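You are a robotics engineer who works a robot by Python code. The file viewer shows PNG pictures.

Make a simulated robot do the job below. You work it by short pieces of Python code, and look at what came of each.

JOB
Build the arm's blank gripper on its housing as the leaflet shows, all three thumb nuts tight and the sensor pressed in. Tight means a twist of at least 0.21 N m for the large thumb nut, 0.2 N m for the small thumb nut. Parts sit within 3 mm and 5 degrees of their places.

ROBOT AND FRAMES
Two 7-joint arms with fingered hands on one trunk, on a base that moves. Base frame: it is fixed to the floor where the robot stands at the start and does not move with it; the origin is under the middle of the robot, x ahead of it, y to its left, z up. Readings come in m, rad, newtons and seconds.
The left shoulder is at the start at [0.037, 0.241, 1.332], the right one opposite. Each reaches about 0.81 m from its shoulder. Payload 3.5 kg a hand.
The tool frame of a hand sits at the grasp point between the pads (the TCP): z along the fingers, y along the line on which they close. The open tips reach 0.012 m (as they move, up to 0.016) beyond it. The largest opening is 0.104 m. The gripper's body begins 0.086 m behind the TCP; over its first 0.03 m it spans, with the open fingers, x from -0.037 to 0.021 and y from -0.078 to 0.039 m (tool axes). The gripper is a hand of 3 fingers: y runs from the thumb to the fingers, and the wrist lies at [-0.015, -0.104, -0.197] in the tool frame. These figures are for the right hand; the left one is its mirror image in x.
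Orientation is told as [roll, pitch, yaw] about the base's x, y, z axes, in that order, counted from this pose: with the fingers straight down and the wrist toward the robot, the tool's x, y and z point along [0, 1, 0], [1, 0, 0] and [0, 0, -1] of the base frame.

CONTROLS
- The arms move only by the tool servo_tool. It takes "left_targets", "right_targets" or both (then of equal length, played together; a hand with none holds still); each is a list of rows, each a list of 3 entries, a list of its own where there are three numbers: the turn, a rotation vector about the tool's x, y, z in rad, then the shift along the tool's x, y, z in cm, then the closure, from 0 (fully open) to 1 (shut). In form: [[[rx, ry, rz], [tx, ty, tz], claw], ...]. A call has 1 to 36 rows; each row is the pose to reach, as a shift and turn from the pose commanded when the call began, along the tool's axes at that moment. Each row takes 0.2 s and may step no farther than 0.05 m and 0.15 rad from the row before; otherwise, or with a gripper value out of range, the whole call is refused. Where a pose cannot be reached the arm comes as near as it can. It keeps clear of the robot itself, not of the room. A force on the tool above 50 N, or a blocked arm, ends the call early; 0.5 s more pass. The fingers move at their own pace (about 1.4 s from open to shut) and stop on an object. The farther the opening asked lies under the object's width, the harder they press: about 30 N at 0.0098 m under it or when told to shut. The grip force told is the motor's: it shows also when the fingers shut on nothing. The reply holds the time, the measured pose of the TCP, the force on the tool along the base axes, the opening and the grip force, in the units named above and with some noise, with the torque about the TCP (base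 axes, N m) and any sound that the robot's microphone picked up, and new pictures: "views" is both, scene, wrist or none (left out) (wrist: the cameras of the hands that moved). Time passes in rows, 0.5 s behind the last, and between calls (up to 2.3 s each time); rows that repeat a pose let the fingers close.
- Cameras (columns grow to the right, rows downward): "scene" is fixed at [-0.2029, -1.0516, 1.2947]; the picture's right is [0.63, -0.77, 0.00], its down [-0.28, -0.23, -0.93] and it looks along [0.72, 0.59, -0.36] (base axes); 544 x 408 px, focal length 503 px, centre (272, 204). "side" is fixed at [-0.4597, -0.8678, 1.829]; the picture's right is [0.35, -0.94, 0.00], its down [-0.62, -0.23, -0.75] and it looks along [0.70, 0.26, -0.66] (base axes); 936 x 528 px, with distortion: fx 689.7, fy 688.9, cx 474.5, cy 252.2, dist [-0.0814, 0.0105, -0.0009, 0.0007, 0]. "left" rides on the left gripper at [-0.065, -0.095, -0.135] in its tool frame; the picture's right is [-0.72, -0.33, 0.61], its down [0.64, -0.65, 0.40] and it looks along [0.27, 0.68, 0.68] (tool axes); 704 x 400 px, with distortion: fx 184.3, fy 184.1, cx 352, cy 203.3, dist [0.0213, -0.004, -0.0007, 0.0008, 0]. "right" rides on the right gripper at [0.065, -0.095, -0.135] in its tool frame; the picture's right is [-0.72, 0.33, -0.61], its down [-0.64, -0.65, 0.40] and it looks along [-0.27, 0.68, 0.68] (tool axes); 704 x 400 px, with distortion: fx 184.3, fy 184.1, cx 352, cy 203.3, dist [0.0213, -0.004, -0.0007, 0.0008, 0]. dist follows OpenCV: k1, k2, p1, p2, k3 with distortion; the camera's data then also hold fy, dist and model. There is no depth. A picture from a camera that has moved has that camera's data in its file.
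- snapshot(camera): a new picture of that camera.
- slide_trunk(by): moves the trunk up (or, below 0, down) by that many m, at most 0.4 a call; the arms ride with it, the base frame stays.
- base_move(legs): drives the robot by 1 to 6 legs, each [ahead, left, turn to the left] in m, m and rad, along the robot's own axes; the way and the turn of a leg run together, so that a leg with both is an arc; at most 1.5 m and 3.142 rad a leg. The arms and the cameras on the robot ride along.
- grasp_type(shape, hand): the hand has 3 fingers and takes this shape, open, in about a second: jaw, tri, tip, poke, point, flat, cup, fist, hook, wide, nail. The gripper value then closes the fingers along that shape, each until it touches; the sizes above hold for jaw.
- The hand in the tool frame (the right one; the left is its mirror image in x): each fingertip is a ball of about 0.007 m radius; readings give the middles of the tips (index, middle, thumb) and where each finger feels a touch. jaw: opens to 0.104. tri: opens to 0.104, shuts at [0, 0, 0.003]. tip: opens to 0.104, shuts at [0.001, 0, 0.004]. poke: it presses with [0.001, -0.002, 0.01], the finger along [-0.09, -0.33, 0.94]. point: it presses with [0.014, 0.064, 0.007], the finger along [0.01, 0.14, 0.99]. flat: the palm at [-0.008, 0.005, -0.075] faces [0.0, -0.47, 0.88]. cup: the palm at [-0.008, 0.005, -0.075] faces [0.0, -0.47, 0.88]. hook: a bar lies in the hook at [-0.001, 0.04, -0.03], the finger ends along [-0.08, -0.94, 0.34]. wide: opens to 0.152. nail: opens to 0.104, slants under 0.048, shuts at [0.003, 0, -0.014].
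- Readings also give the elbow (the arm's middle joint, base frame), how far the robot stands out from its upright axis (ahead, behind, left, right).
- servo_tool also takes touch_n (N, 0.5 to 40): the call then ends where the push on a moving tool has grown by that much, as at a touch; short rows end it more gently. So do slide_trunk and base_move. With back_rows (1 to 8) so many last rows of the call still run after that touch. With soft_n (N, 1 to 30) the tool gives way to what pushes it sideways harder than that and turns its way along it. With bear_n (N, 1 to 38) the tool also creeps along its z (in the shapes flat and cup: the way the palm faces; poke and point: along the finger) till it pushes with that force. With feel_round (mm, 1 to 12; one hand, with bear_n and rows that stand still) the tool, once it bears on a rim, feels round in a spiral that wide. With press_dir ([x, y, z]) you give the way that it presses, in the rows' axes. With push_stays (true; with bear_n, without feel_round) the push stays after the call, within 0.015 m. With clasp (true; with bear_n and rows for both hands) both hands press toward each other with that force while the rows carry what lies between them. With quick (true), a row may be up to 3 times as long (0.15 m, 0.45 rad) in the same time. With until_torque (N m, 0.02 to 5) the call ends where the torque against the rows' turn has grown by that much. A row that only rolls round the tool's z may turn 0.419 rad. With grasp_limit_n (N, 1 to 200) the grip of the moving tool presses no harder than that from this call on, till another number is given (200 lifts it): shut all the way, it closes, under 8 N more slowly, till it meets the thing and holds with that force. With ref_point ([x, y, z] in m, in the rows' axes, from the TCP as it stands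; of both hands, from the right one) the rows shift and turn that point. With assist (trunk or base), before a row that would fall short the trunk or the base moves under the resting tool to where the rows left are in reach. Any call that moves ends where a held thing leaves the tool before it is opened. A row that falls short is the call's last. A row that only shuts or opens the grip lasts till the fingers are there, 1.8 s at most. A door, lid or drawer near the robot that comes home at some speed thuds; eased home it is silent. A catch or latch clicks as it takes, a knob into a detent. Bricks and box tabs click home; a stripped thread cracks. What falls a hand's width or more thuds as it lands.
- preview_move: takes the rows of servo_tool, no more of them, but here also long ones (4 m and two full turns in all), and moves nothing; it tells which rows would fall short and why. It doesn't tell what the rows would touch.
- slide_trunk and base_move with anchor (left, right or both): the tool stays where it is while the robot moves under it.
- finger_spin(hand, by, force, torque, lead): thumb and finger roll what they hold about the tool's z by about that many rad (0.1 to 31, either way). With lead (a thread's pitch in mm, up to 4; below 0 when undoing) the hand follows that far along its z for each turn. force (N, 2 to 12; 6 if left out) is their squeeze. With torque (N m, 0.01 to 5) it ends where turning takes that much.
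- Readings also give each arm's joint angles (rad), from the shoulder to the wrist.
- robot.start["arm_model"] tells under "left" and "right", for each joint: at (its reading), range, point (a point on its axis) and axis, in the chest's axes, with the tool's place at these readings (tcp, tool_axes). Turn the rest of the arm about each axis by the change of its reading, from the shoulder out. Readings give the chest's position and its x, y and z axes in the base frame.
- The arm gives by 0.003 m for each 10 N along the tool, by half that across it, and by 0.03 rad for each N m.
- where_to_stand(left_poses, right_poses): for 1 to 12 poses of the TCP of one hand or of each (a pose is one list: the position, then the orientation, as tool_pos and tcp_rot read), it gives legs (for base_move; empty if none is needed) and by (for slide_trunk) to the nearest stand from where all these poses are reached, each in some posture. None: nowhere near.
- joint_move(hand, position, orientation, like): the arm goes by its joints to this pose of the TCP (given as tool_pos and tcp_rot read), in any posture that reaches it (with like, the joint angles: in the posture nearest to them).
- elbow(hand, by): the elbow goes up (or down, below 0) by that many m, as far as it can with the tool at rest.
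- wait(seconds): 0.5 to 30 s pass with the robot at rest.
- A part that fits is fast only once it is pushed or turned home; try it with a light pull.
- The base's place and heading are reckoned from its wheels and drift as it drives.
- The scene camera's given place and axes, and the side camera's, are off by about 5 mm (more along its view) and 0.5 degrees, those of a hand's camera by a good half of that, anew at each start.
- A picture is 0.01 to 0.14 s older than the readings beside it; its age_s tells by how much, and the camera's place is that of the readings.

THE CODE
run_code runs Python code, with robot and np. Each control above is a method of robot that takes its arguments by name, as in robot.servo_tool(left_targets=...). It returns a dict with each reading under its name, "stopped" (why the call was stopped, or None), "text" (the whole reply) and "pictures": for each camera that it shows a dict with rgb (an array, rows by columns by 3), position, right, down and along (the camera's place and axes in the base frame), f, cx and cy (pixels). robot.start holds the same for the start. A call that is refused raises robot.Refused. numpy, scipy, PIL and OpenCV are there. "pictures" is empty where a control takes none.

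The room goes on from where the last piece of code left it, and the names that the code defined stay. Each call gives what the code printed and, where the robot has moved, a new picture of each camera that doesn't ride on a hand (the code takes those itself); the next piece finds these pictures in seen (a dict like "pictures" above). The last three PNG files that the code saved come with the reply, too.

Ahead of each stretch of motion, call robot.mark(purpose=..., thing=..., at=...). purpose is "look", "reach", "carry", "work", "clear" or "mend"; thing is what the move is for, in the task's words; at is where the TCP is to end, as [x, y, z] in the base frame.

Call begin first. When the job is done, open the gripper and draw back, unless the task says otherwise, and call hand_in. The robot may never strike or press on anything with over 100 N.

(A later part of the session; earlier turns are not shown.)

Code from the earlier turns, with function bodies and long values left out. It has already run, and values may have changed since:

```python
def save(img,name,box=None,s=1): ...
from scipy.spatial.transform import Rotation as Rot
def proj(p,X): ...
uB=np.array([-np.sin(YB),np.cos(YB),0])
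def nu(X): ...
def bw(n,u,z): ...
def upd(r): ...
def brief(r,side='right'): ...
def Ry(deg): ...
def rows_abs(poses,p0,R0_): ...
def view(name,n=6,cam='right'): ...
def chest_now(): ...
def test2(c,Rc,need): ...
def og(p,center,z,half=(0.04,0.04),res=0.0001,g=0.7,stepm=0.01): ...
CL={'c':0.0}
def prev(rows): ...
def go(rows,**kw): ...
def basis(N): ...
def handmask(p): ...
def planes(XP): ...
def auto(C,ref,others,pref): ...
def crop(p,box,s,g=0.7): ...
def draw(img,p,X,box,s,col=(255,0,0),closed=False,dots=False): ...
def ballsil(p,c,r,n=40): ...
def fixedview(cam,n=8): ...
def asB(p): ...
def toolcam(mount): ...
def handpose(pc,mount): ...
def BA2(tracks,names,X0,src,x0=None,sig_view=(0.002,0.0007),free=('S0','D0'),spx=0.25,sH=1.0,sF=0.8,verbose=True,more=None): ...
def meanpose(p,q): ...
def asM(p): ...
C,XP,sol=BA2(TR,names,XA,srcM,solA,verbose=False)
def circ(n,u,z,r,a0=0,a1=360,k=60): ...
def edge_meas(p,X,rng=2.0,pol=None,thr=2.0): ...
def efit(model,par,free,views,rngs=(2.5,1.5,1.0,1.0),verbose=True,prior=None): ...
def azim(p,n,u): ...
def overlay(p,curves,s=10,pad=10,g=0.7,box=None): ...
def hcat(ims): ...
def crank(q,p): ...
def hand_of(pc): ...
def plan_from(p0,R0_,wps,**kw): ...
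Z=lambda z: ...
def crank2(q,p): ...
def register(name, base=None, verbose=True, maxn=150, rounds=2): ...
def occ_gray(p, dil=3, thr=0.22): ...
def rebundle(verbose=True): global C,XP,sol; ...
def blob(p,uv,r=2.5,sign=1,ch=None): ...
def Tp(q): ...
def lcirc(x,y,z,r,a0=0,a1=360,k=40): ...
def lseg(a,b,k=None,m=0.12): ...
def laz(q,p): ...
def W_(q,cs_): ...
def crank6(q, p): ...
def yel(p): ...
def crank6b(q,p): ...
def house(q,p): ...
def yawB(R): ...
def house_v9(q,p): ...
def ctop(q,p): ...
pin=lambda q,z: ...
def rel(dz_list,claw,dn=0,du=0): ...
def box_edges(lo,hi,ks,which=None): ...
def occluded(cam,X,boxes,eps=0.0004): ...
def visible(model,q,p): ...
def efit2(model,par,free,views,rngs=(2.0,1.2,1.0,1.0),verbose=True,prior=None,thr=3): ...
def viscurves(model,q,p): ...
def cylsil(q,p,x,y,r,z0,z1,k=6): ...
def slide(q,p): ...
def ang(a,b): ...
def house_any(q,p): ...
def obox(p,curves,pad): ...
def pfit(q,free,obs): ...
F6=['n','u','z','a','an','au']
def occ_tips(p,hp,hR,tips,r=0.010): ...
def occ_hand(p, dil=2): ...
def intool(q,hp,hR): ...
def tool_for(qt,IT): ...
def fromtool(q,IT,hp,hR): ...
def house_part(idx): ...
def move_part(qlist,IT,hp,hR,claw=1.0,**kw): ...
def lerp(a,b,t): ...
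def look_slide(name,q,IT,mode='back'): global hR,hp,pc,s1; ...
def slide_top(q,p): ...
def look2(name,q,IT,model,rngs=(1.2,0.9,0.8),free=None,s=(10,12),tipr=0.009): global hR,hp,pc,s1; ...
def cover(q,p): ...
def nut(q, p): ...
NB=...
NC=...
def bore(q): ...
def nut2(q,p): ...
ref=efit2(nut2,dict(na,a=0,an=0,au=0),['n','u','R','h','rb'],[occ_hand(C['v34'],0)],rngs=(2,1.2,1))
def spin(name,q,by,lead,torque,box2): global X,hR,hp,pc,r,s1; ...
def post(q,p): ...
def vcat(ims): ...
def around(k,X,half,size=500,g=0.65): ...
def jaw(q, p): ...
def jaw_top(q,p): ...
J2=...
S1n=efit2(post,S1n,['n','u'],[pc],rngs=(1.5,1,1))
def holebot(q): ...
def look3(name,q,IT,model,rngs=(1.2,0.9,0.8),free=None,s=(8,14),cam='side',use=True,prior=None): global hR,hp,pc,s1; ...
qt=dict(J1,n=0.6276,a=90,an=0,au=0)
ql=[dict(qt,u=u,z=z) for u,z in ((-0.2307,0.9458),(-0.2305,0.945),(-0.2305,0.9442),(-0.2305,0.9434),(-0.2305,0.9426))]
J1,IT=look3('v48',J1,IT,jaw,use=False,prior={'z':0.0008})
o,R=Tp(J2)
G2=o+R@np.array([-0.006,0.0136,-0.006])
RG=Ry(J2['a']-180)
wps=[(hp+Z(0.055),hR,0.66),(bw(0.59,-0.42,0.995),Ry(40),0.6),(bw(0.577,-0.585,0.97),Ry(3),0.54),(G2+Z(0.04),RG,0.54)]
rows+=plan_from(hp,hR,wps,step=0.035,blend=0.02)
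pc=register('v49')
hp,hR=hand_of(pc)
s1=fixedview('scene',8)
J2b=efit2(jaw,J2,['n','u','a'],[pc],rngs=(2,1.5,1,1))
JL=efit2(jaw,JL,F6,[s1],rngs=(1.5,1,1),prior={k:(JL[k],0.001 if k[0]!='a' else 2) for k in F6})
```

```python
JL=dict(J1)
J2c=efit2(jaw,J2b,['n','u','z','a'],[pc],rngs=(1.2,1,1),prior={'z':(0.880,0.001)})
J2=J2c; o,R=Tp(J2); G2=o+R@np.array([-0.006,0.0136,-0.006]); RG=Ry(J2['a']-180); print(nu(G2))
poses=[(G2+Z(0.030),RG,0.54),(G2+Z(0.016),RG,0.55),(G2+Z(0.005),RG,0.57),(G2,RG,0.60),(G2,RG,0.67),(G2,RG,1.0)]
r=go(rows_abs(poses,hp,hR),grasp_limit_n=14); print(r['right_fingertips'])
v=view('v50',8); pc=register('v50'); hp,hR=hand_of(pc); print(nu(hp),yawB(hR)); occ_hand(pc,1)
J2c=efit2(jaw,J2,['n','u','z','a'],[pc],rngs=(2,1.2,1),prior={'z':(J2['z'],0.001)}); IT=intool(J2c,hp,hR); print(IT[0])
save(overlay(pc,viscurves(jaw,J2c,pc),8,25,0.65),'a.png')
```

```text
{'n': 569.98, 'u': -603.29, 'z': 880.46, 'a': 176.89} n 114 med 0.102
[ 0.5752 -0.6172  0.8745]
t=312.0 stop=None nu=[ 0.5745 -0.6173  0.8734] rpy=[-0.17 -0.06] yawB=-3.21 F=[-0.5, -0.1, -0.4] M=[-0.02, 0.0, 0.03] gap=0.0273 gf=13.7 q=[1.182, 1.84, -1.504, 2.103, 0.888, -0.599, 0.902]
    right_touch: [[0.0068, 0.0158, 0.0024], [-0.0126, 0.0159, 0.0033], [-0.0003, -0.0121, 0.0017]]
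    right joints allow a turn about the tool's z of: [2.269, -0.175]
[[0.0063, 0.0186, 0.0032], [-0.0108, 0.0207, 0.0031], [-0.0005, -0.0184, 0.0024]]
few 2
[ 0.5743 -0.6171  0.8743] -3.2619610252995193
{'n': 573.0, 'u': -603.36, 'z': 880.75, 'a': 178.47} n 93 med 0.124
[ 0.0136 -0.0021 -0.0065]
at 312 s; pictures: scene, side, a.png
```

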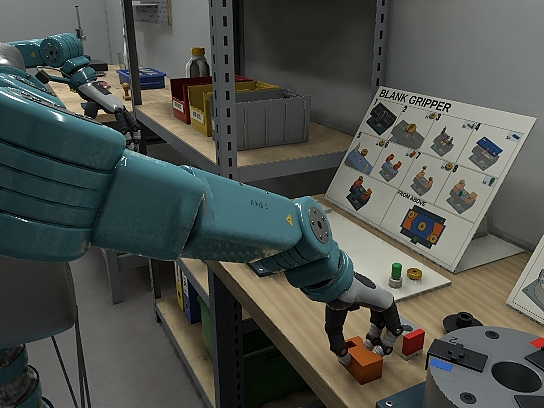

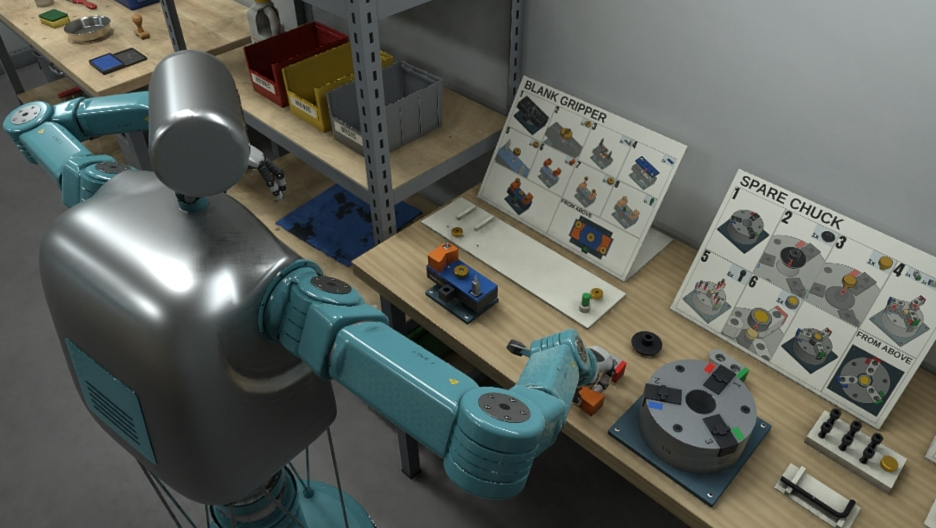

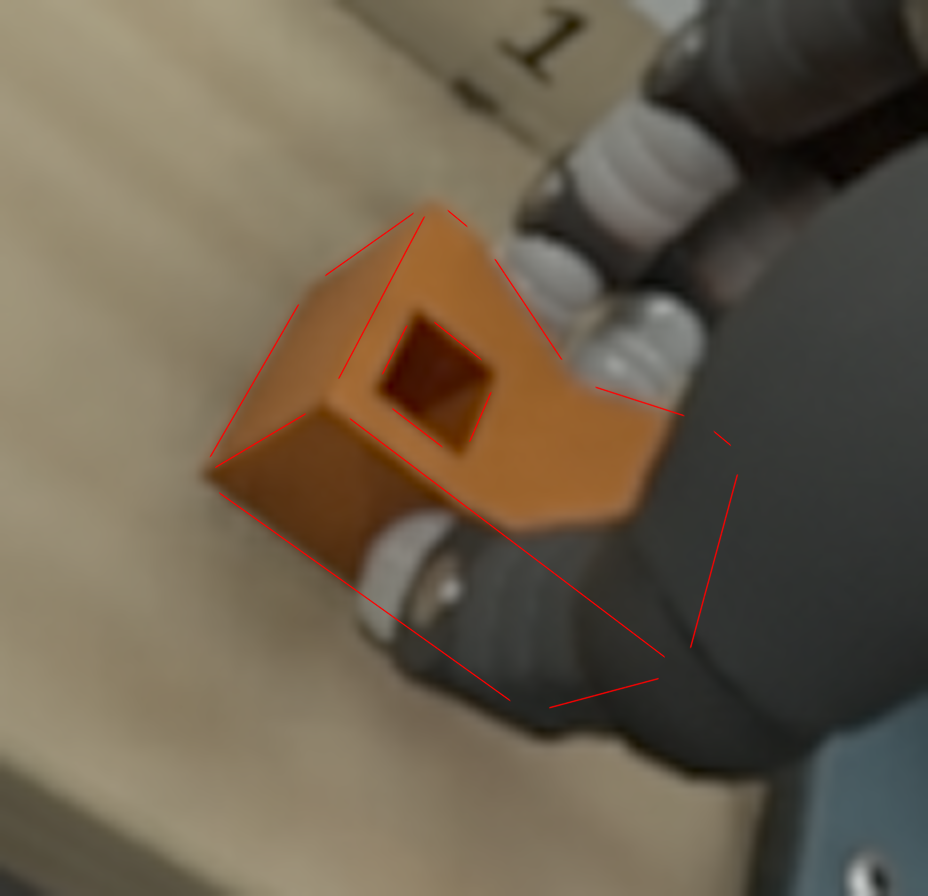

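```python
J2=J2c
qt=dict(J2,n=0.5950,u=-0.3394,z=0.9965,a=270,an=0,au=0)
pt,Rt=tool_for(qt,IT); print(nu(pt),yawB(Rt))
wps=[(hp+Z(0.035),hR,1),(bw(0.580,-0.575,0.965),Ry(6),1),(bw(0.594,-0.43,0.998),Ry(48),1),(pt+Z(0.005)-0.012*uB,Ry(84),1),(pt,Rt,1)]
rows=plan_from(hp,hR,wps,step=0.03,blend=0.02)
for x in rows: print(nu(hp+hR@np.array(x[1])/100),round(yawB(hR@Rot.from_rotvec(x[0]).as_matrix())))
t=prev(rows)
if 'every row' in t['text']:
    robot.mark(purpose='carry',thing='second jaw',at=list(map(float,pt-Z(0.051))))
    r=go(rows); print(r['right_fingertips'])
    J2,IT=look3('v51',J2,IT,jaw,rngs=(2,1.2,0.9),use=False,prior={'z':0.0005}); print(holebot(J2),IT[0])
```

```text
[ 0.6087 -0.3377  0.9901] 88.26344520314758
[ 0.5743 -0.6171  0.889 ] -3
[ 0.5752 -0.6104  0.9159] -2
[ 0.5774 -0.5942  0.9396] 2
[ 0.5797 -0.5761  0.96  ] 6
[ 0.5819 -0.5558  0.9694] 12
[ 0.5839 -0.5346  0.9742] 18
[ 0.5859 -0.5134  0.979 ] 24
[ 0.588  -0.4923  0.9838] 30
[ 0.59   -0.4711  0.9887] 36
[ 0.5921 -0.4499  0.9935] 42
[ 0.5942 -0.4304  0.9971] 48
[ 0.5967 -0.4155  0.9975] 55
[ 0.5992 -0.4018  0.997 ] 61
[ 0.6017 -0.3881  0.9965] 67
[ 0.6042 -0.3744  0.996 ] 73
[ 0.6067 -0.3607  0.9955] 79
[ 0.6085 -0.3461  0.9933] 85
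[ 0.6087 -0.3377  0.9901] 88
18 ['every row is in reach']
t=316.1 stop=None nu=[ 0.6074 -0.3366  0.9908] rpy=[ 0.17 -0.52] yawB=88.35 F=[0.4, -0.4, -0.6] M=[-0.03, 0.04, -0.01] gap=0.0265 gf=13.8 q=[1.377, 1.094, -1.056, 1.871, 1.873, -1.283, -0.667]
    right_touch: [[0.0067, 0.0147, 0.0022], [-0.0132, 0.0167, 0.0036], [0.0003, -0.0131, 0.0026]]
    right joints allow a turn about the tool's z of: [3.142, -2.618]
[[0.0063, 0.0186, 0.0032], [-0.0109, 0.0209, 0.0033], [-0.0005, -0.0184, 0.0024]]
v51 17 med 0.21 [ 0.09 -0.17  0.09] [-0.32 -1.16 -0.96]
pred {'n': 594.44, 'u': -340.14, 'z': 995.95, 'a': 270.16, 'an': 0.55, 'au': 0.19}
{'n': 594.61, 'u': -339.94, 'z': 996.05, 'a': 270.01, 'an': 0.28, 'au': 1.1} n 92 med 0.164
[ 0.594  -0.3398  0.9666] [ 0.0134 -0.0019 -0.0065]
at 316 s; pictures: scene, side, a.png
```

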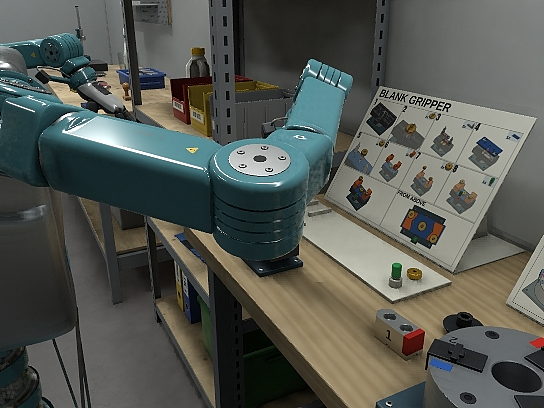

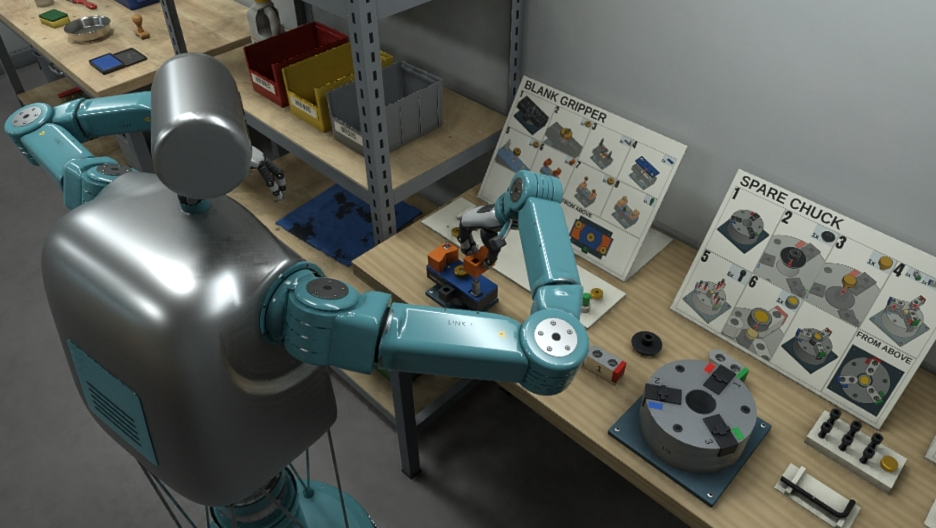

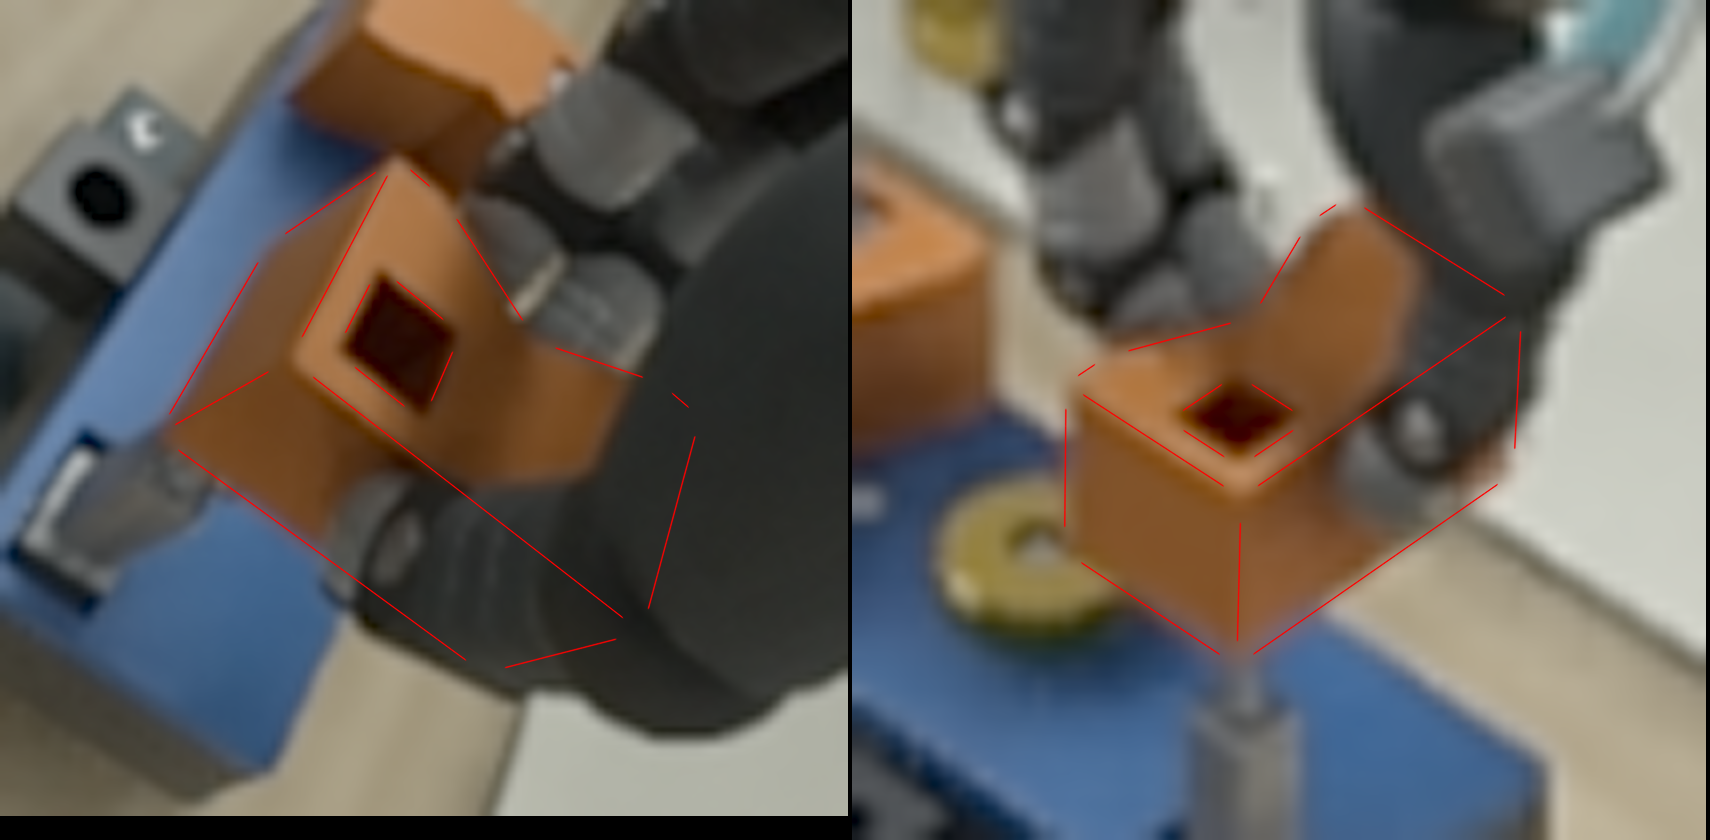

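```python
S1=dict(S1n,n=0.595,u=-0.3394,a=0)
def post_low(q,p):
    c,b=post(q,p); return c[:8],b
Sa=efit2(post_low,S1,['n','u'],[pc],rngs=(1.2,1,0.9)); Sb=efit2(post_low,S1,['n','u'],[s1],rngs=(1.2,1,0.9))
Jb=efit2(jaw,J2,['n','u'],[s1],rngs=(1.2,1,0.9))
save(hcat([overlay(pc,viscurves(post,Sa,pc),14,14,0.6),overlay(s1,viscurves(post,Sb,s1)+viscurves(jaw,Jb,s1),14,8,0.6)]),'a.png')
```

```text
{'n': 594.68, 'u': -340.69} n 38 med 0.345
{'n': 595.22, 'u': -340.31} n 40 med 0.078
{'n': 594.78, 'u': -339.82} n 80 med 0.155
at 316 s; pictures: a.png
```

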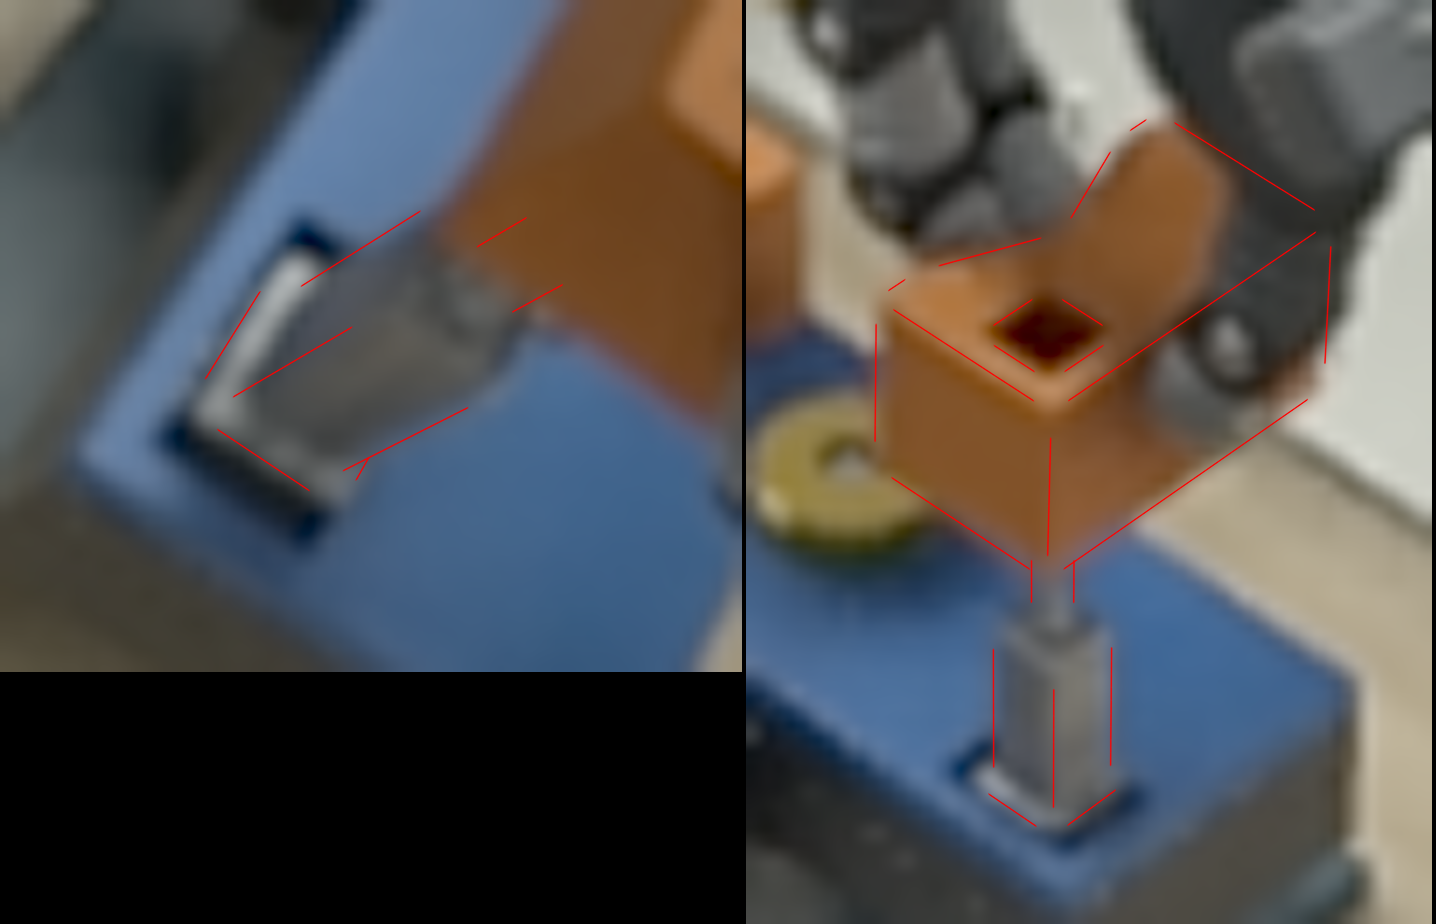

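```python
qt=dict(J2,n=0.5949,u=-0.3401,a=270,an=0,au=0.3)
ql=[dict(qt,z=z) for z in (0.991,0.985,0.980,0.976,0.9738,0.9722,0.9705,0.968,0.964,0.959,0.954,0.950,0.948)]
r=move_part(ql,IT,hp,hR,touch_n=3.5)
J2,IT=look3('v52',J2,IT,jaw,use=False,prior={'z':0.0005}); print(holebot(J2),IT[0])
```

```text
t=319.1 stop=None nu=[ 0.6087 -0.3376  0.9408] rpy=[-0.8  -0.06] yawB=88.46 F=[0.3, -0.1, -0.5] M=[0.01, 0.0, 0.05] gap=0.0265 gf=14.1 q=[1.274, 1.105, -1.086, 1.881, 1.805, -1.185, -0.721]
    right_touch: [[0.0072, 0.0154, 0.004], [-0.0133, 0.0145, 0.0023], [0.0016, -0.0123, 0.0018]]
    right joints allow a turn about the tool's z of: [3.142, -2.618]
v52 9 med 0.45 [ 0.06 -0.14  0.01] [-0.83 -0.31 -0.54]
pred {'n': 594.93, 'u': -340.64, 'z': 947.87, 'a': 269.93, 'an': -0.28, 'au': 0.26}
{'n': 594.15, 'u': -341.28, 'z': 948.72, 'a': 268.52, 'an': -0.59, 'au': -0.4} n 87 med 0.142
[ 0.5944 -0.3416  0.9193] [ 0.0142 -0.0025 -0.0074]
at 319 s; pictures: scene, side, a.png
```

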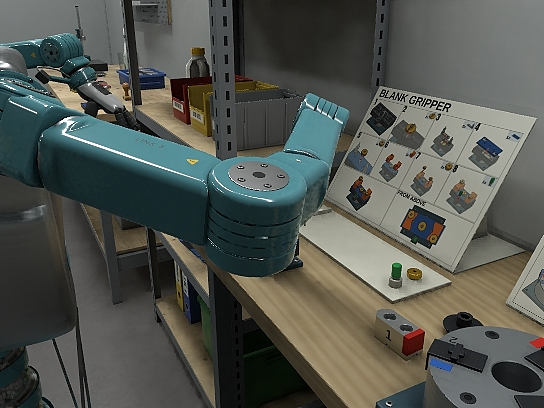

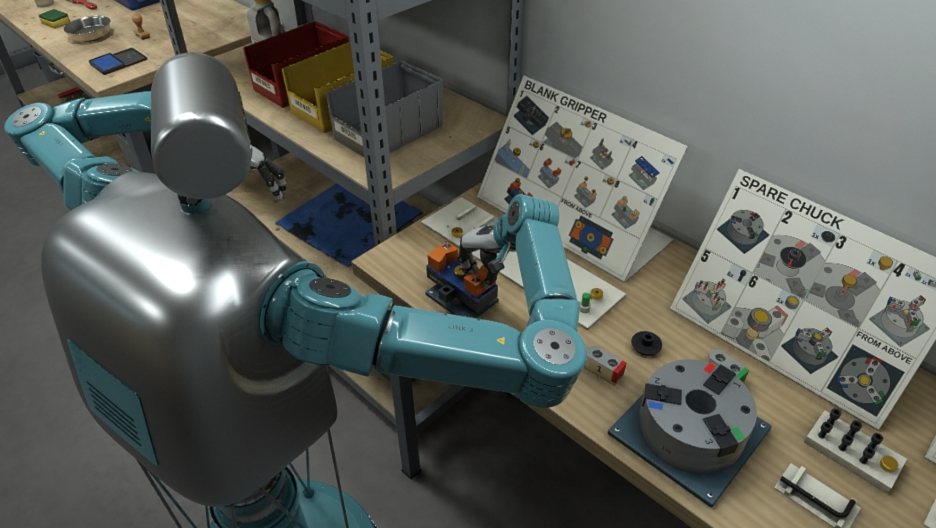

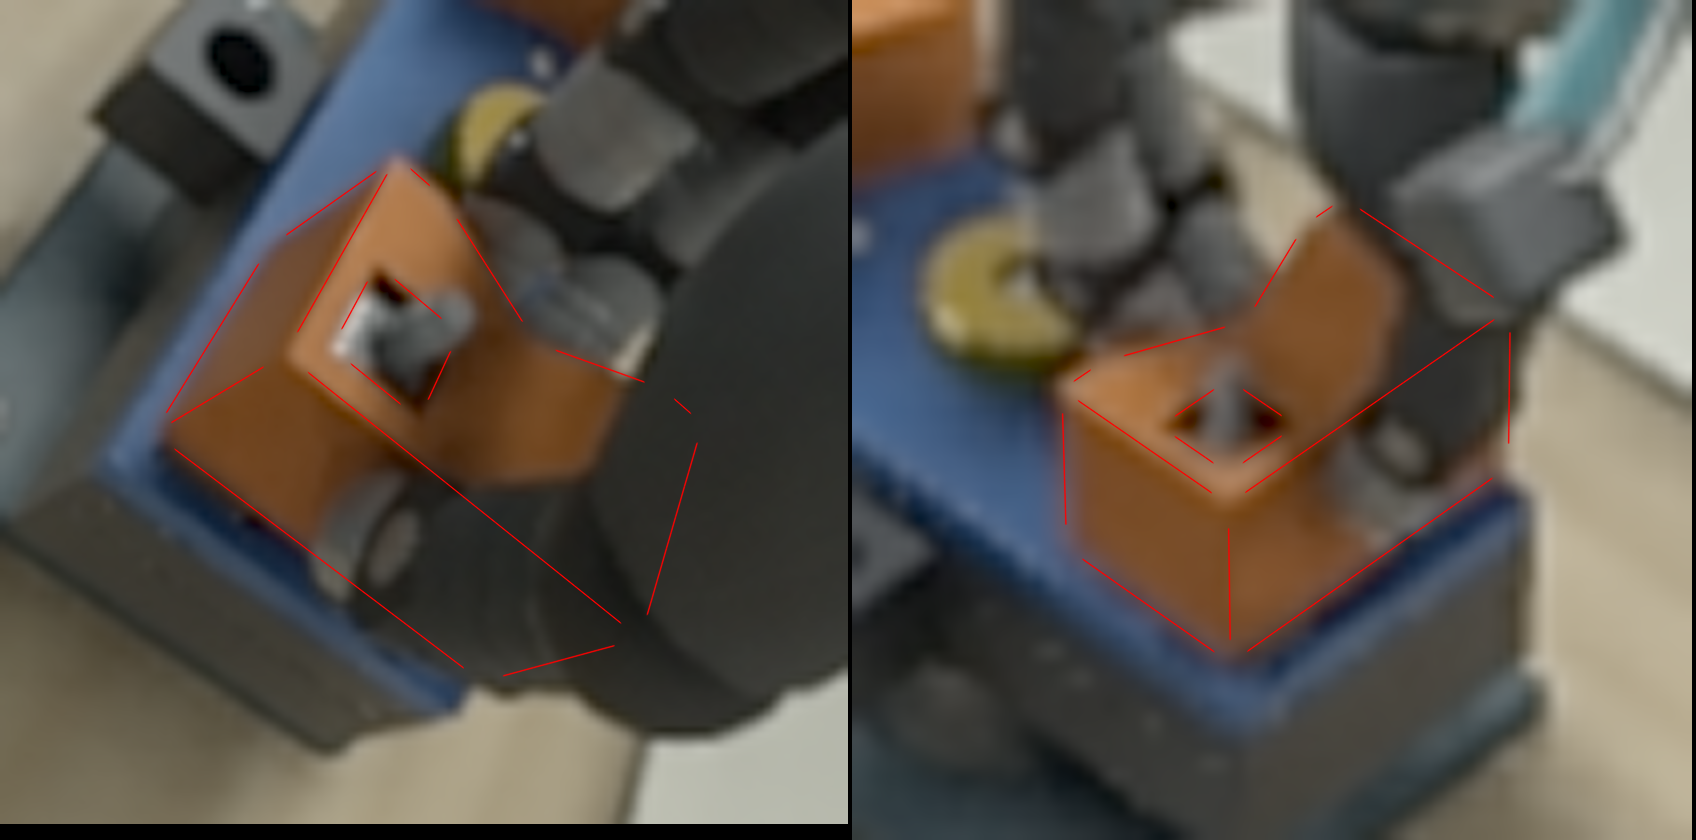

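```python
J2=dict(J2,n=0.5948,u=-0.3407,z=0.948,a=269.6,an=-0.3,au=0.1); IT=intool(J2,hp,hR)
qt=dict(J2,n=0.5949,u=-0.3403,a=270.8,an=0,au=0)
ql=[dict(qt,z=z) for z in (0.947,0.946,0.9452,0.9444,0.9436,0.9428,0.942)]
r=move_part(ql,IT,hp,hR,touch_n=3)
J2,IT=look3('v53',J2,IT,jaw,use=True,free=['n','u','z','a']); print(holebot(J2),IT[0])
```

```text
t=321.1 stop=stopped in row 7 (right hand): the force on the tool changed by as much as was asked; the commanded pose now lies on the row's line, as far along as the tool got nu=[ 0.6086 -0.3383  0.9402] rpy=[-0.8  -0.06] yawB=89.61 F=[-0.4, 0.3, 0.8] M=[0.03, 0.02, -0.01] gap=0.0264 gf=14.1 q=[1.269, 1.094, -1.086, 1.868, 1.81, -1.194, -0.75]
    right_touch: [[0.0069, 0.0151, 0.0032], [-0.0125, 0.0163, 0.003], [0.0002, -0.0126, 0.002]]
    right joints allow a turn about the tool's z of: [3.142, -2.618]
    stopped in row 7 (right hand): the force on the tool changed by as much as was asked; the commanded pose now lies on the row's line, as far along as the tool got
v53 8 med 0.29 [ 0.06 -0.1   0.11] [-0.1  -0.67 -1.31]
pred {'n': 595.17, 'u': -340.28, 'z': 945.15, 'a': 270.9, 'an': -0.28, 'au': 0.07}
{'n': 594.7, 'u': -341.53, 'z': 946.77, 'a': 270.3} n 146 med 0.135
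[ 0.5947 -0.3417  0.9173] [ 0.014  -0.0032 -0.0083]
at 321 s; pictures: scene, side, a.png
```

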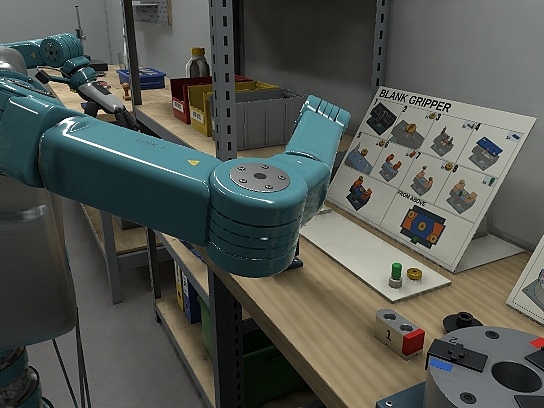

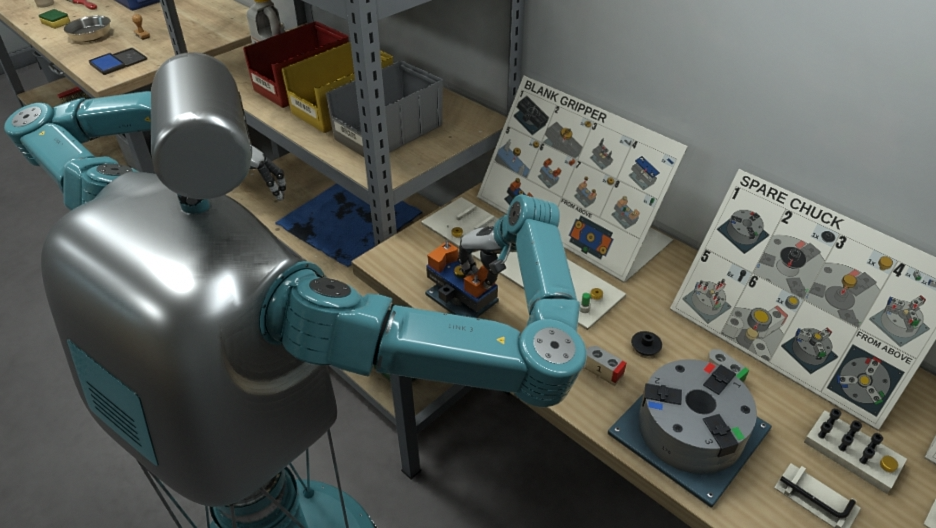

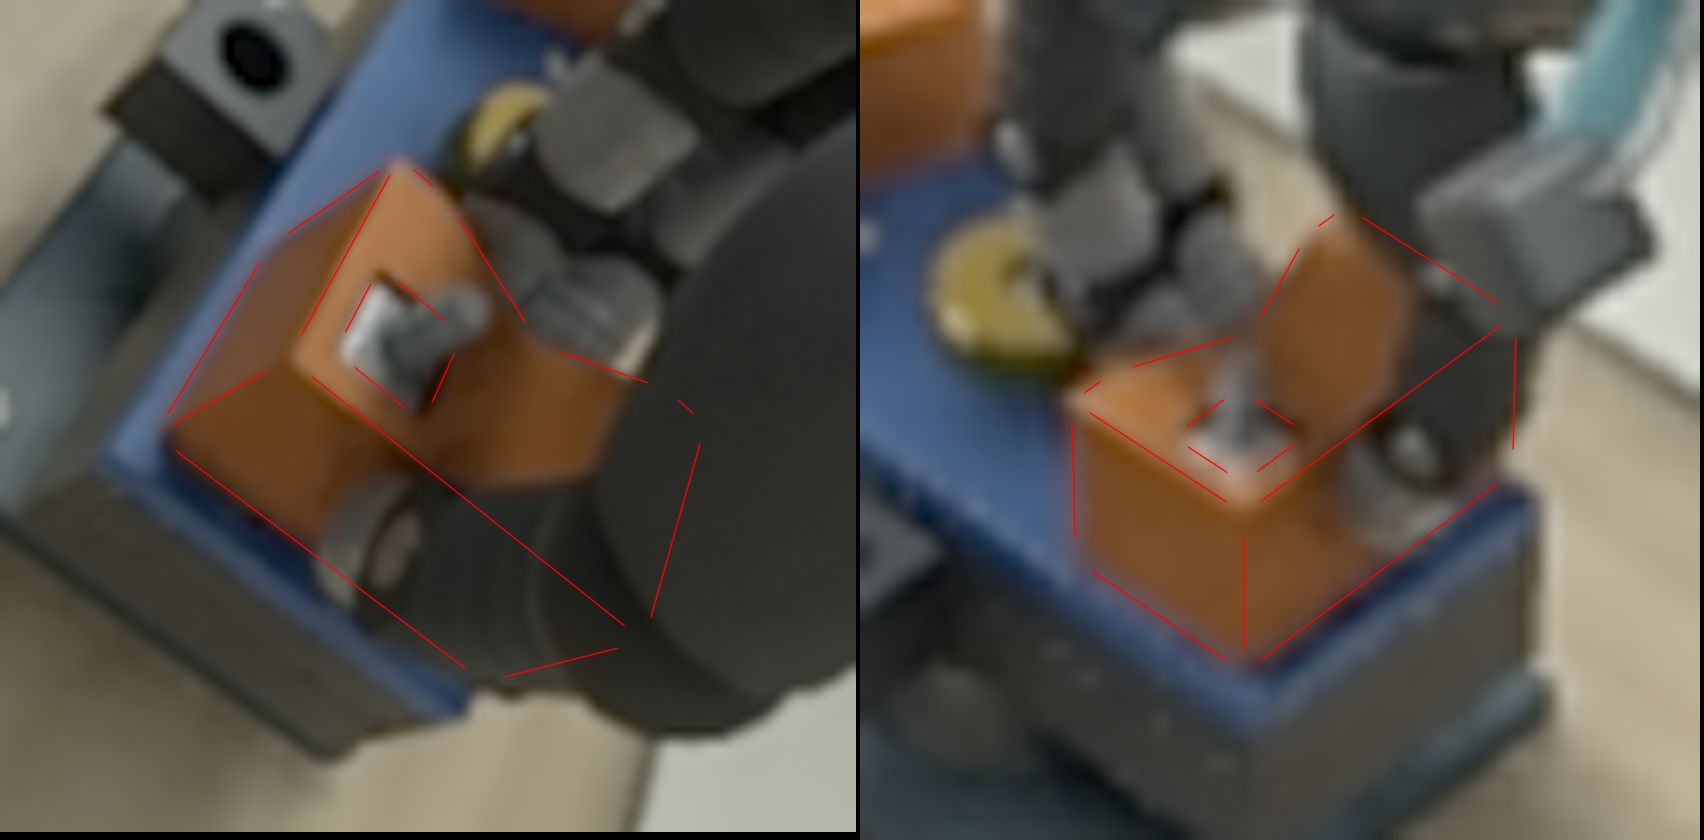

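```python
JR=dict(J2,u=-0.3405,z=0.9456)
print(NB,NC,ref)
test2(*chest_now(),[((0.74,-0.145,0.872),[20,40,60,80]),((0.795,-0.482,0.872),[40,60,75,90]),((0.748,-0.488,0.89),[30,60,90]),((0.628,-0.231,0.96),[0,30,60,90]),((0.595,-0.34,0.96),[0,30,60,90]),((0.57,-0.2856,0.94),[0,30,60,90])])
def cands(X,mind=0.35):
    out=[]
    for k in C:
        p=C[k]; dv=X-p['position']; d=dv@p['along']
        if d<0.45*np.linalg.norm(dv): continue
        uv=proj(p,X)[0]; h,w=p['rgb'].shape[:2]
        if 10<uv[0]<w-10 and 10<uv[1]<h-10 and not (k[0]=='v' and handmask(p)[int(uv[1]),int(uv[0])]): out.append((round(p['f']/d/1000,2),k))
    return sorted(out,reverse=True)
XB=bw(0.74,-0.145,0.866); XC=bw(0.795,-0.482,0.866); XS=bw(0.748,-0.488,0.882)
cb,cc,cs=cands(XB),cands(XC),cands(XS); print(cb[:10],cc[:10],cs[:10],sep='\n')
save(vcat([hcat([around(k,XB,0.025,330) for _,k in cb[:5]]),hcat([around(k,XC,0.025,330) for _,k in cc[:5]]),hcat([around(k,XS,0.032,330) for _,k in cs[:5]])]),'a.png')
```

```text
{'n': 0.7398940482959405, 'u': -0.14515947046667255, 'z': 0.8707937026354272, 'R': 0.01235284380253595, 'h': 0.008763025799076797, 'rb': 0.003216068789595099} {'n': 0.7952606001481961, 'u': -0.4820861031392544, 'z': 0.8707566686406393, 'R': 0.012048229647821516, 'h': 0.009768278050443899, 'rb': 0.002900026072238476} {'n': 0.7419979110145328, 'u': -0.0952463982376355, 'z': 0.8719225711507684, 'R': 0.013942531658801473, 'h': 0.010012256613627039, 'rb': 0.004193392289450335, 'a': 0, 'an': 0, 'au': 0}
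(0.74, -0.145, 0.872)  20:ok(m0.75j2,el1.42,j6 -1.2,ez1.06) 40:ok(m0.80j2,el1.37,j6 -1.0,ez1.06) 60:ok(m0.79j2,el1.23,j6 -1.0,ez1.07) 80:ok(m0.70j2,el0.98,j6 -1.1,ez1.07)
(0.795, -0.482, 0.872)  40:ok(m1.01j6,el1.09,j6 -1.0,ez1.08) 60:ok(m0.71j4,el0.75,j6 -1.3,ez1.08) 75:X6 90:X29
(0.748, -0.488, 0.89)  30:ok(m1.02j4,el1.49,j6 -0.9,ez1.10) 60:ok(m0.82j6,el1.16,j6 -1.2,ez1.09) 90:ok(m0.41j6,el0.63,j6 -1.6,ez1.10)
(0.628, -0.231, 0.96)  0:ok(m0.25j6,el2.12,j6 -1.8,ez1.10) 30:ok(m0.39j4,el2.12,j6 -1.4,ez1.11) 60:ok(m0.53j4,el1.98,j6 -1.1,ez1.12) 90:ok(m0.78j4,el1.74,j6 -1.2,ez1.11)
(0.595, -0.34, 0.96)  0:ok(m0.12j4,el2.40,j6 -1.7,ez1.10) 30:ok(m0.18j4,el2.33,j6 -1.2,ez1.12) 60:ok(m0.36j4,el2.15,j6 -1.0,ez1.13) 90:ok(m0.60j4,el1.91,j6 -1.2,ez1.12)
(0.57, -0.2856, 0.94)  0:ok(m0.09j4,el2.42,j6 -1.8,ez1.08) 30:ok(m0.11j4,el2.40,j6 -1.3,ez1.10) 60:ok(m0.26j4,el2.25,j6 -1.0,ez1.11) 90:ok(m0.49j4,el2.03,j6 -1.1,ez1.11)
[(np.float64(1.66), 'v7'), (np.float64(1.49), 'v11'), (np.float64(1.48), 'v10'), (np.float64(1.44), 'v6'), (np.float64(1.41), 'v8'), (np.float64(1.38), 'v5'), (np.float64(1.25), 'v12'), (np.float64(1.17), 'v9'), (np.float64(1.15), 'v20'), (np.float64(1.14), 'v4b')]
[(np.float64(0.82), 'v7'), (np.float64(0.81), 'v14'), (np.float64(0.75), 'v8'), (np.float64(0.75), 'v6'), (np.float64(0.74), 'v5'), (np.float64(0.68), 'v38'), (np.float64(0.68), 'v28'), (np.float64(0.66), 'v4b'), (np.float64(0.66), 'v4'), (np.float64(0.65), 'v50')]
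[(np.float64(0.98), 'v14'), (np.float64(0.84), 'v13'), (np.float64(0.8), 'v15'), (np.float64(0.78), 'v4b'), (np.float64(0.78), 'v4'), (np.float64(0.76), 'v20'), (np.float64(0.75), 'v50'), (np.float64(0.72), 'v21'), (np.float64(0.68), 'v49'), (np.float64(0.62), 'v40')]
at 321 s; pictures: a.png
```

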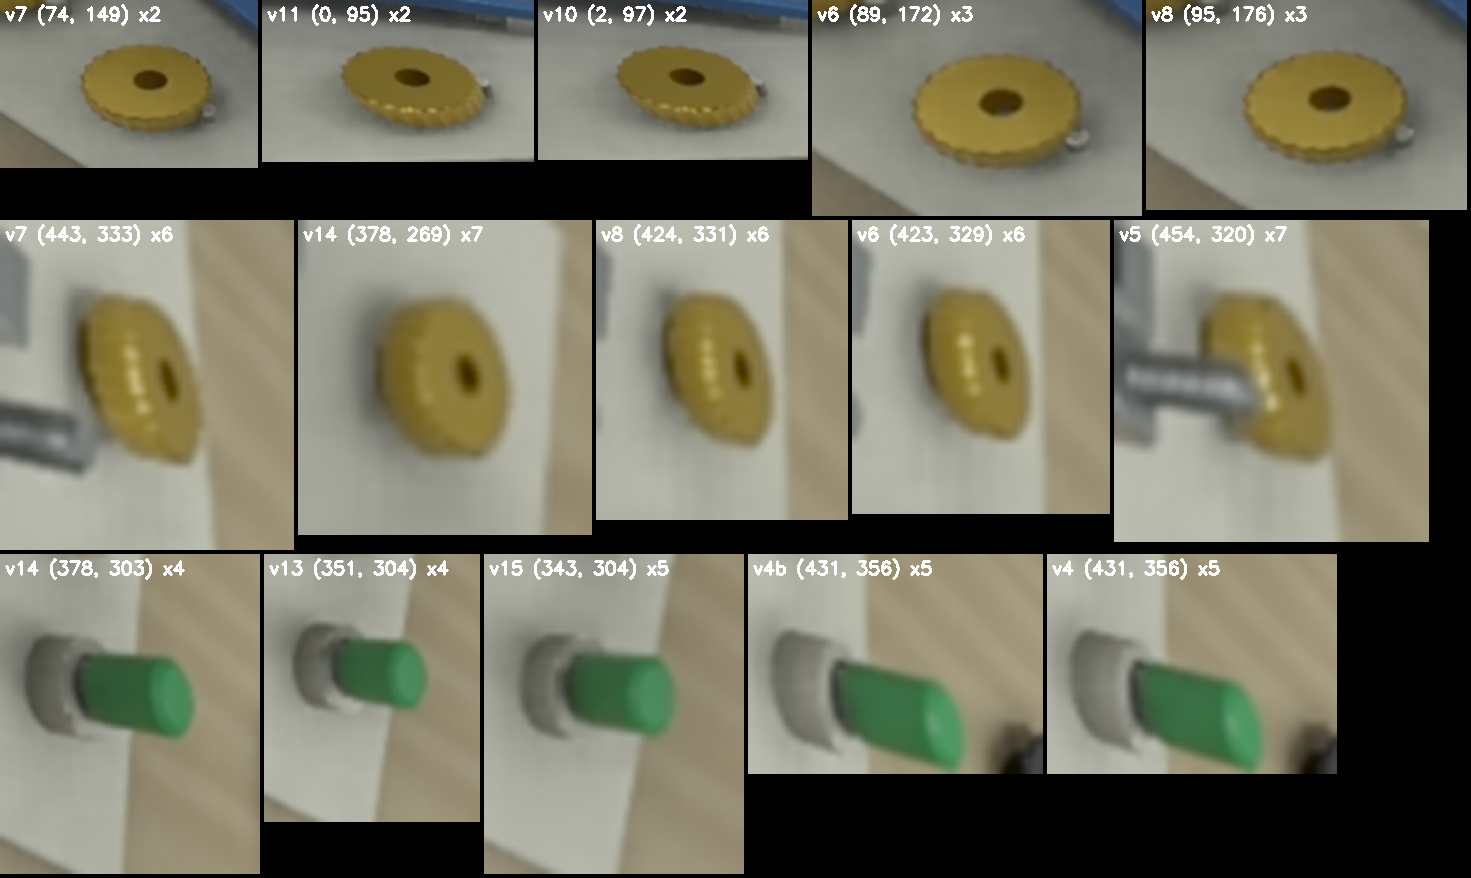

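```python
GB=bw(NB['n'],NB['u'],0.8716); RG=Ry(45)
rows=[[[0,0,0],[0,0,0],0.60]]; CL['c']=0.60
wps=[(hp+Z(0.052),hR,0.60),(bw(0.69,-0.215,0.99),Ry(60),0.5),(GB+Z(0.045),RG,0.3)]
rows+=plan_from(hp,hR,wps,step=0.035,blend=0.02)
for x in rows: print(nu(hp+hR@np.array(x[1])/100),round(yawB(hR@Rot.from_rotvec(x[0]).as_matrix())))
t=prev(rows)
if 'every row' in t['text']:
    robot.mark(purpose='reach',thing='first small thumb nut',at=list(map(float,GB)))
    r=go(rows)
    r=upd(robot.grasp_type(shape='tip',hand='right')); CL['c']=0; brief(r)
    v=view('v54',8); pc=register('v54'); hp,hR=hand_of(pc); print(nu(hp),yawB(hR))
    NB=dict(NB,a=0,an=0,au=0,R=0.0122,h=0.009,rb=0.0031)
    NBb=efit2(nut,NB,['n','u'],[pc],rngs=(1.5,1,1))
    s1=fixedview('scene',8); sd=fixedview('side',8)
    save(hcat([overlay(pc,viscurves(nut,NBb,pc),10,25,0.65),around(s1,bw(0.611,-0.285,0.93),0.09,700)]),'a.png')
```

```text
[ 0.6089 -0.3384  0.9387] 90
[ 0.6089 -0.3384  0.9552] 90
[ 0.6111 -0.3349  0.9835] 90
[ 0.6238 -0.3156  0.9906] 84
[ 0.6401 -0.2909  0.9904] 78
[ 0.6563 -0.2662  0.9903] 72
[ 0.6726 -0.2415  0.9901] 66
[ 0.6886 -0.2175  0.987 ] 60
[ 0.7035 -0.1961  0.9702] 56
[ 0.718  -0.1757  0.9487] 52
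[ 0.7326 -0.1554  0.9273] 47
[ 0.7399 -0.1452  0.9166] 45
12 ['every row is in reach']
t=324.9 stop=None nu=[ 0.7393 -0.1432  0.9174] rpy=[0.11 0.11] yawB=44.80 F=[0.1, 0.4, -0.1] M=[0.03, 0.02, -0.02] gap=0.0705 gf=0.1 q=[1.438, 0.419, -1.278, 1.393, 1.079, -1.072, 0.335]
    right joints allow a turn about the tool's z of: [1.92, -1.047]
t=325.8 stop=None nu=[ 0.7393 -0.1434  0.9178] rpy=[0. 0.] yawB=44.97 F=[-0.3, 0.7, 0.8] M=[-0.01, 0.02, -0.02] gap=0.0976 gf=0.1 q=[1.438, 0.421, -1.278, 1.395, 1.077, -1.07, 0.335]
v54 11 med 0.47 [ 0.09 -0.05 -0.07] [ 1.3   0.09 -0.08]
[ 0.7396 -0.1438  0.9171] 44.85268660315585
{'n': 740.21, 'u': -144.56} n 83 med 0.102
at 326 s; pictures: scene, side, a.png
```

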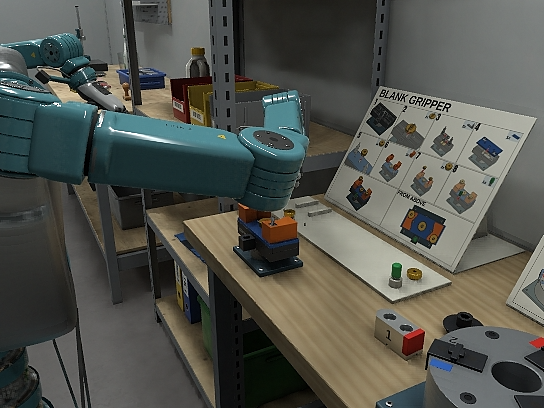

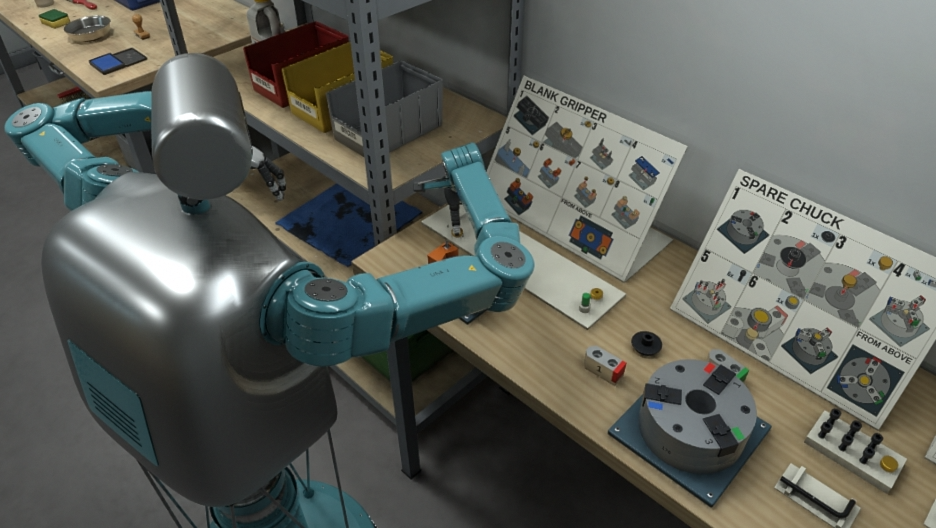

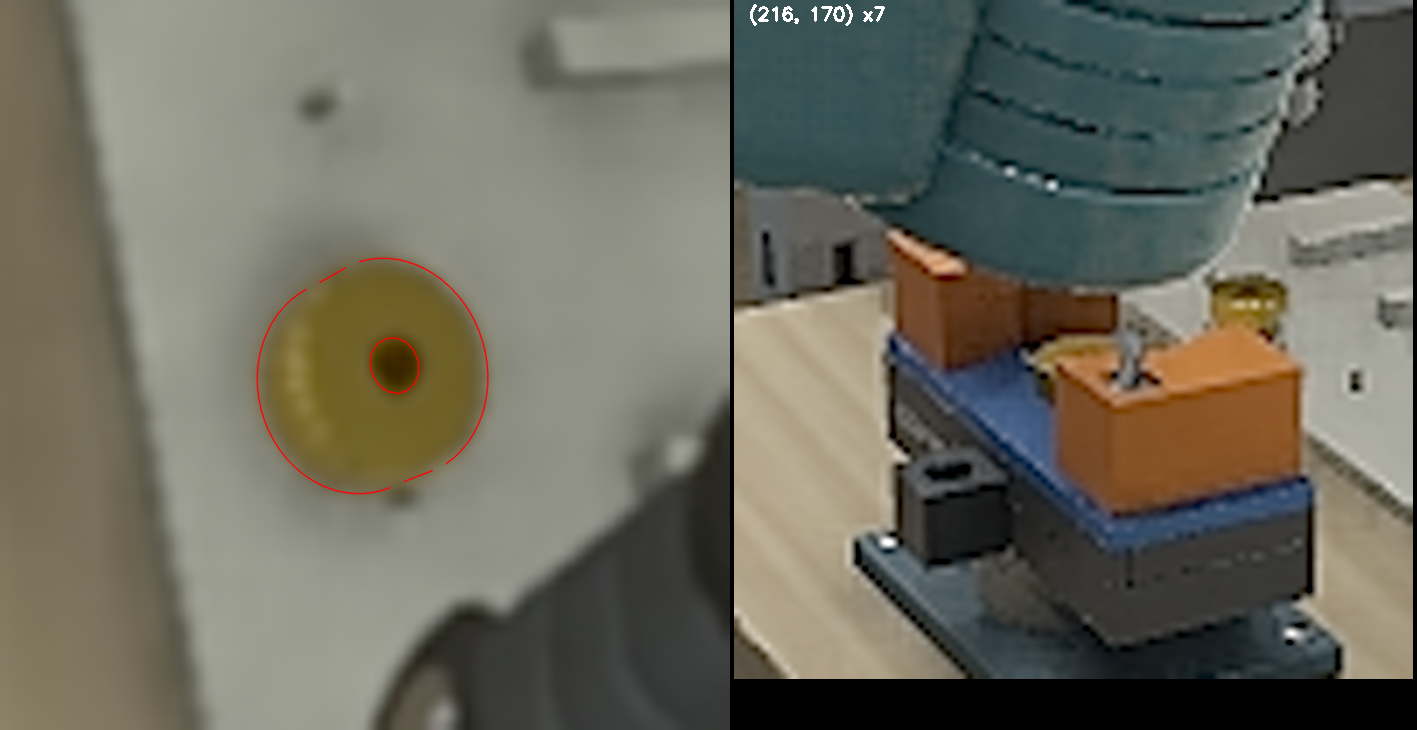

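```python
print(nu(r['right_elbow']))
NB=NBb; RG=Ry(45); GB=bw(NB['n'],NB['u'],0.8716)-RG@np.array([0.0003,-0.001,0])
poses=[(GB+Z(0.037),RG,0.2),(GB+Z(0.028),RG,0.38),(GB+Z(0.019),RG,0.50),(GB+Z(0.010),RG,0.57),(GB+Z(0.003),RG,0.62),(GB,RG,0.65)]
r=go(rows_abs(poses,hp,hR)); print(r['right_fingertips'])
v=view('v55',8); pc=register('v55'); hp,hR=hand_of(pc); print(nu(hp),yawB(hR)); occ_hand(pc,0)
NBb=efit2(nut,NB,['n','u'],[pc],rngs=(1.5,1,1)); print(intool(NBb,hp,hR)[0])
NBc=efit2(nut,NB,['n','u','z'],[pc],rngs=(1.5,1,1)); print(intool(NBc,hp,hR)[0])
s1=fixedview('scene',8)
save(hcat([overlay(pc,viscurves(nut,NBb,pc),10,25,0.65),around(s1,GB,0.035,700)]),'a.png')
```

```text
[ 0.5225 -0.4596  1.0906]
t=327.6 stop=None nu=[ 0.7406 -0.1435  0.8722] rpy=[0. 0.] yawB=44.97 F=[-0.5, 0.2, 0.5] M=[0.02, 0.01, -0.01] gap=0.0372 gf=0.0 q=[1.361, 0.407, -1.295, 1.344, 1.03, -0.988, 0.311]
    right joints allow a turn about the tool's z of: [1.92, -0.873]
[[-0.0003, 0.0231, 0.0034], [-0.009, -0.0049, -0.0466], [-0.0007, -0.0275, 0.0026]]
v55 16 med 0.17 [ 0.01  0.11 -0.01] [-0.33 -1.17  0.3 ]
[ 0.741  -0.1457  0.8723] 44.89905878955311
{'n': 740.23, 'u': -145.27} n 75 med 0.145
[ 0.0009 -0.0002  0.0015]
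{'n': 740.5, 'u': -145.21, 'z': 870.46} n 75 med 0.143
[ 0.0007 -0.      0.0018]
at 328 s; pictures: scene, side, a.png
```

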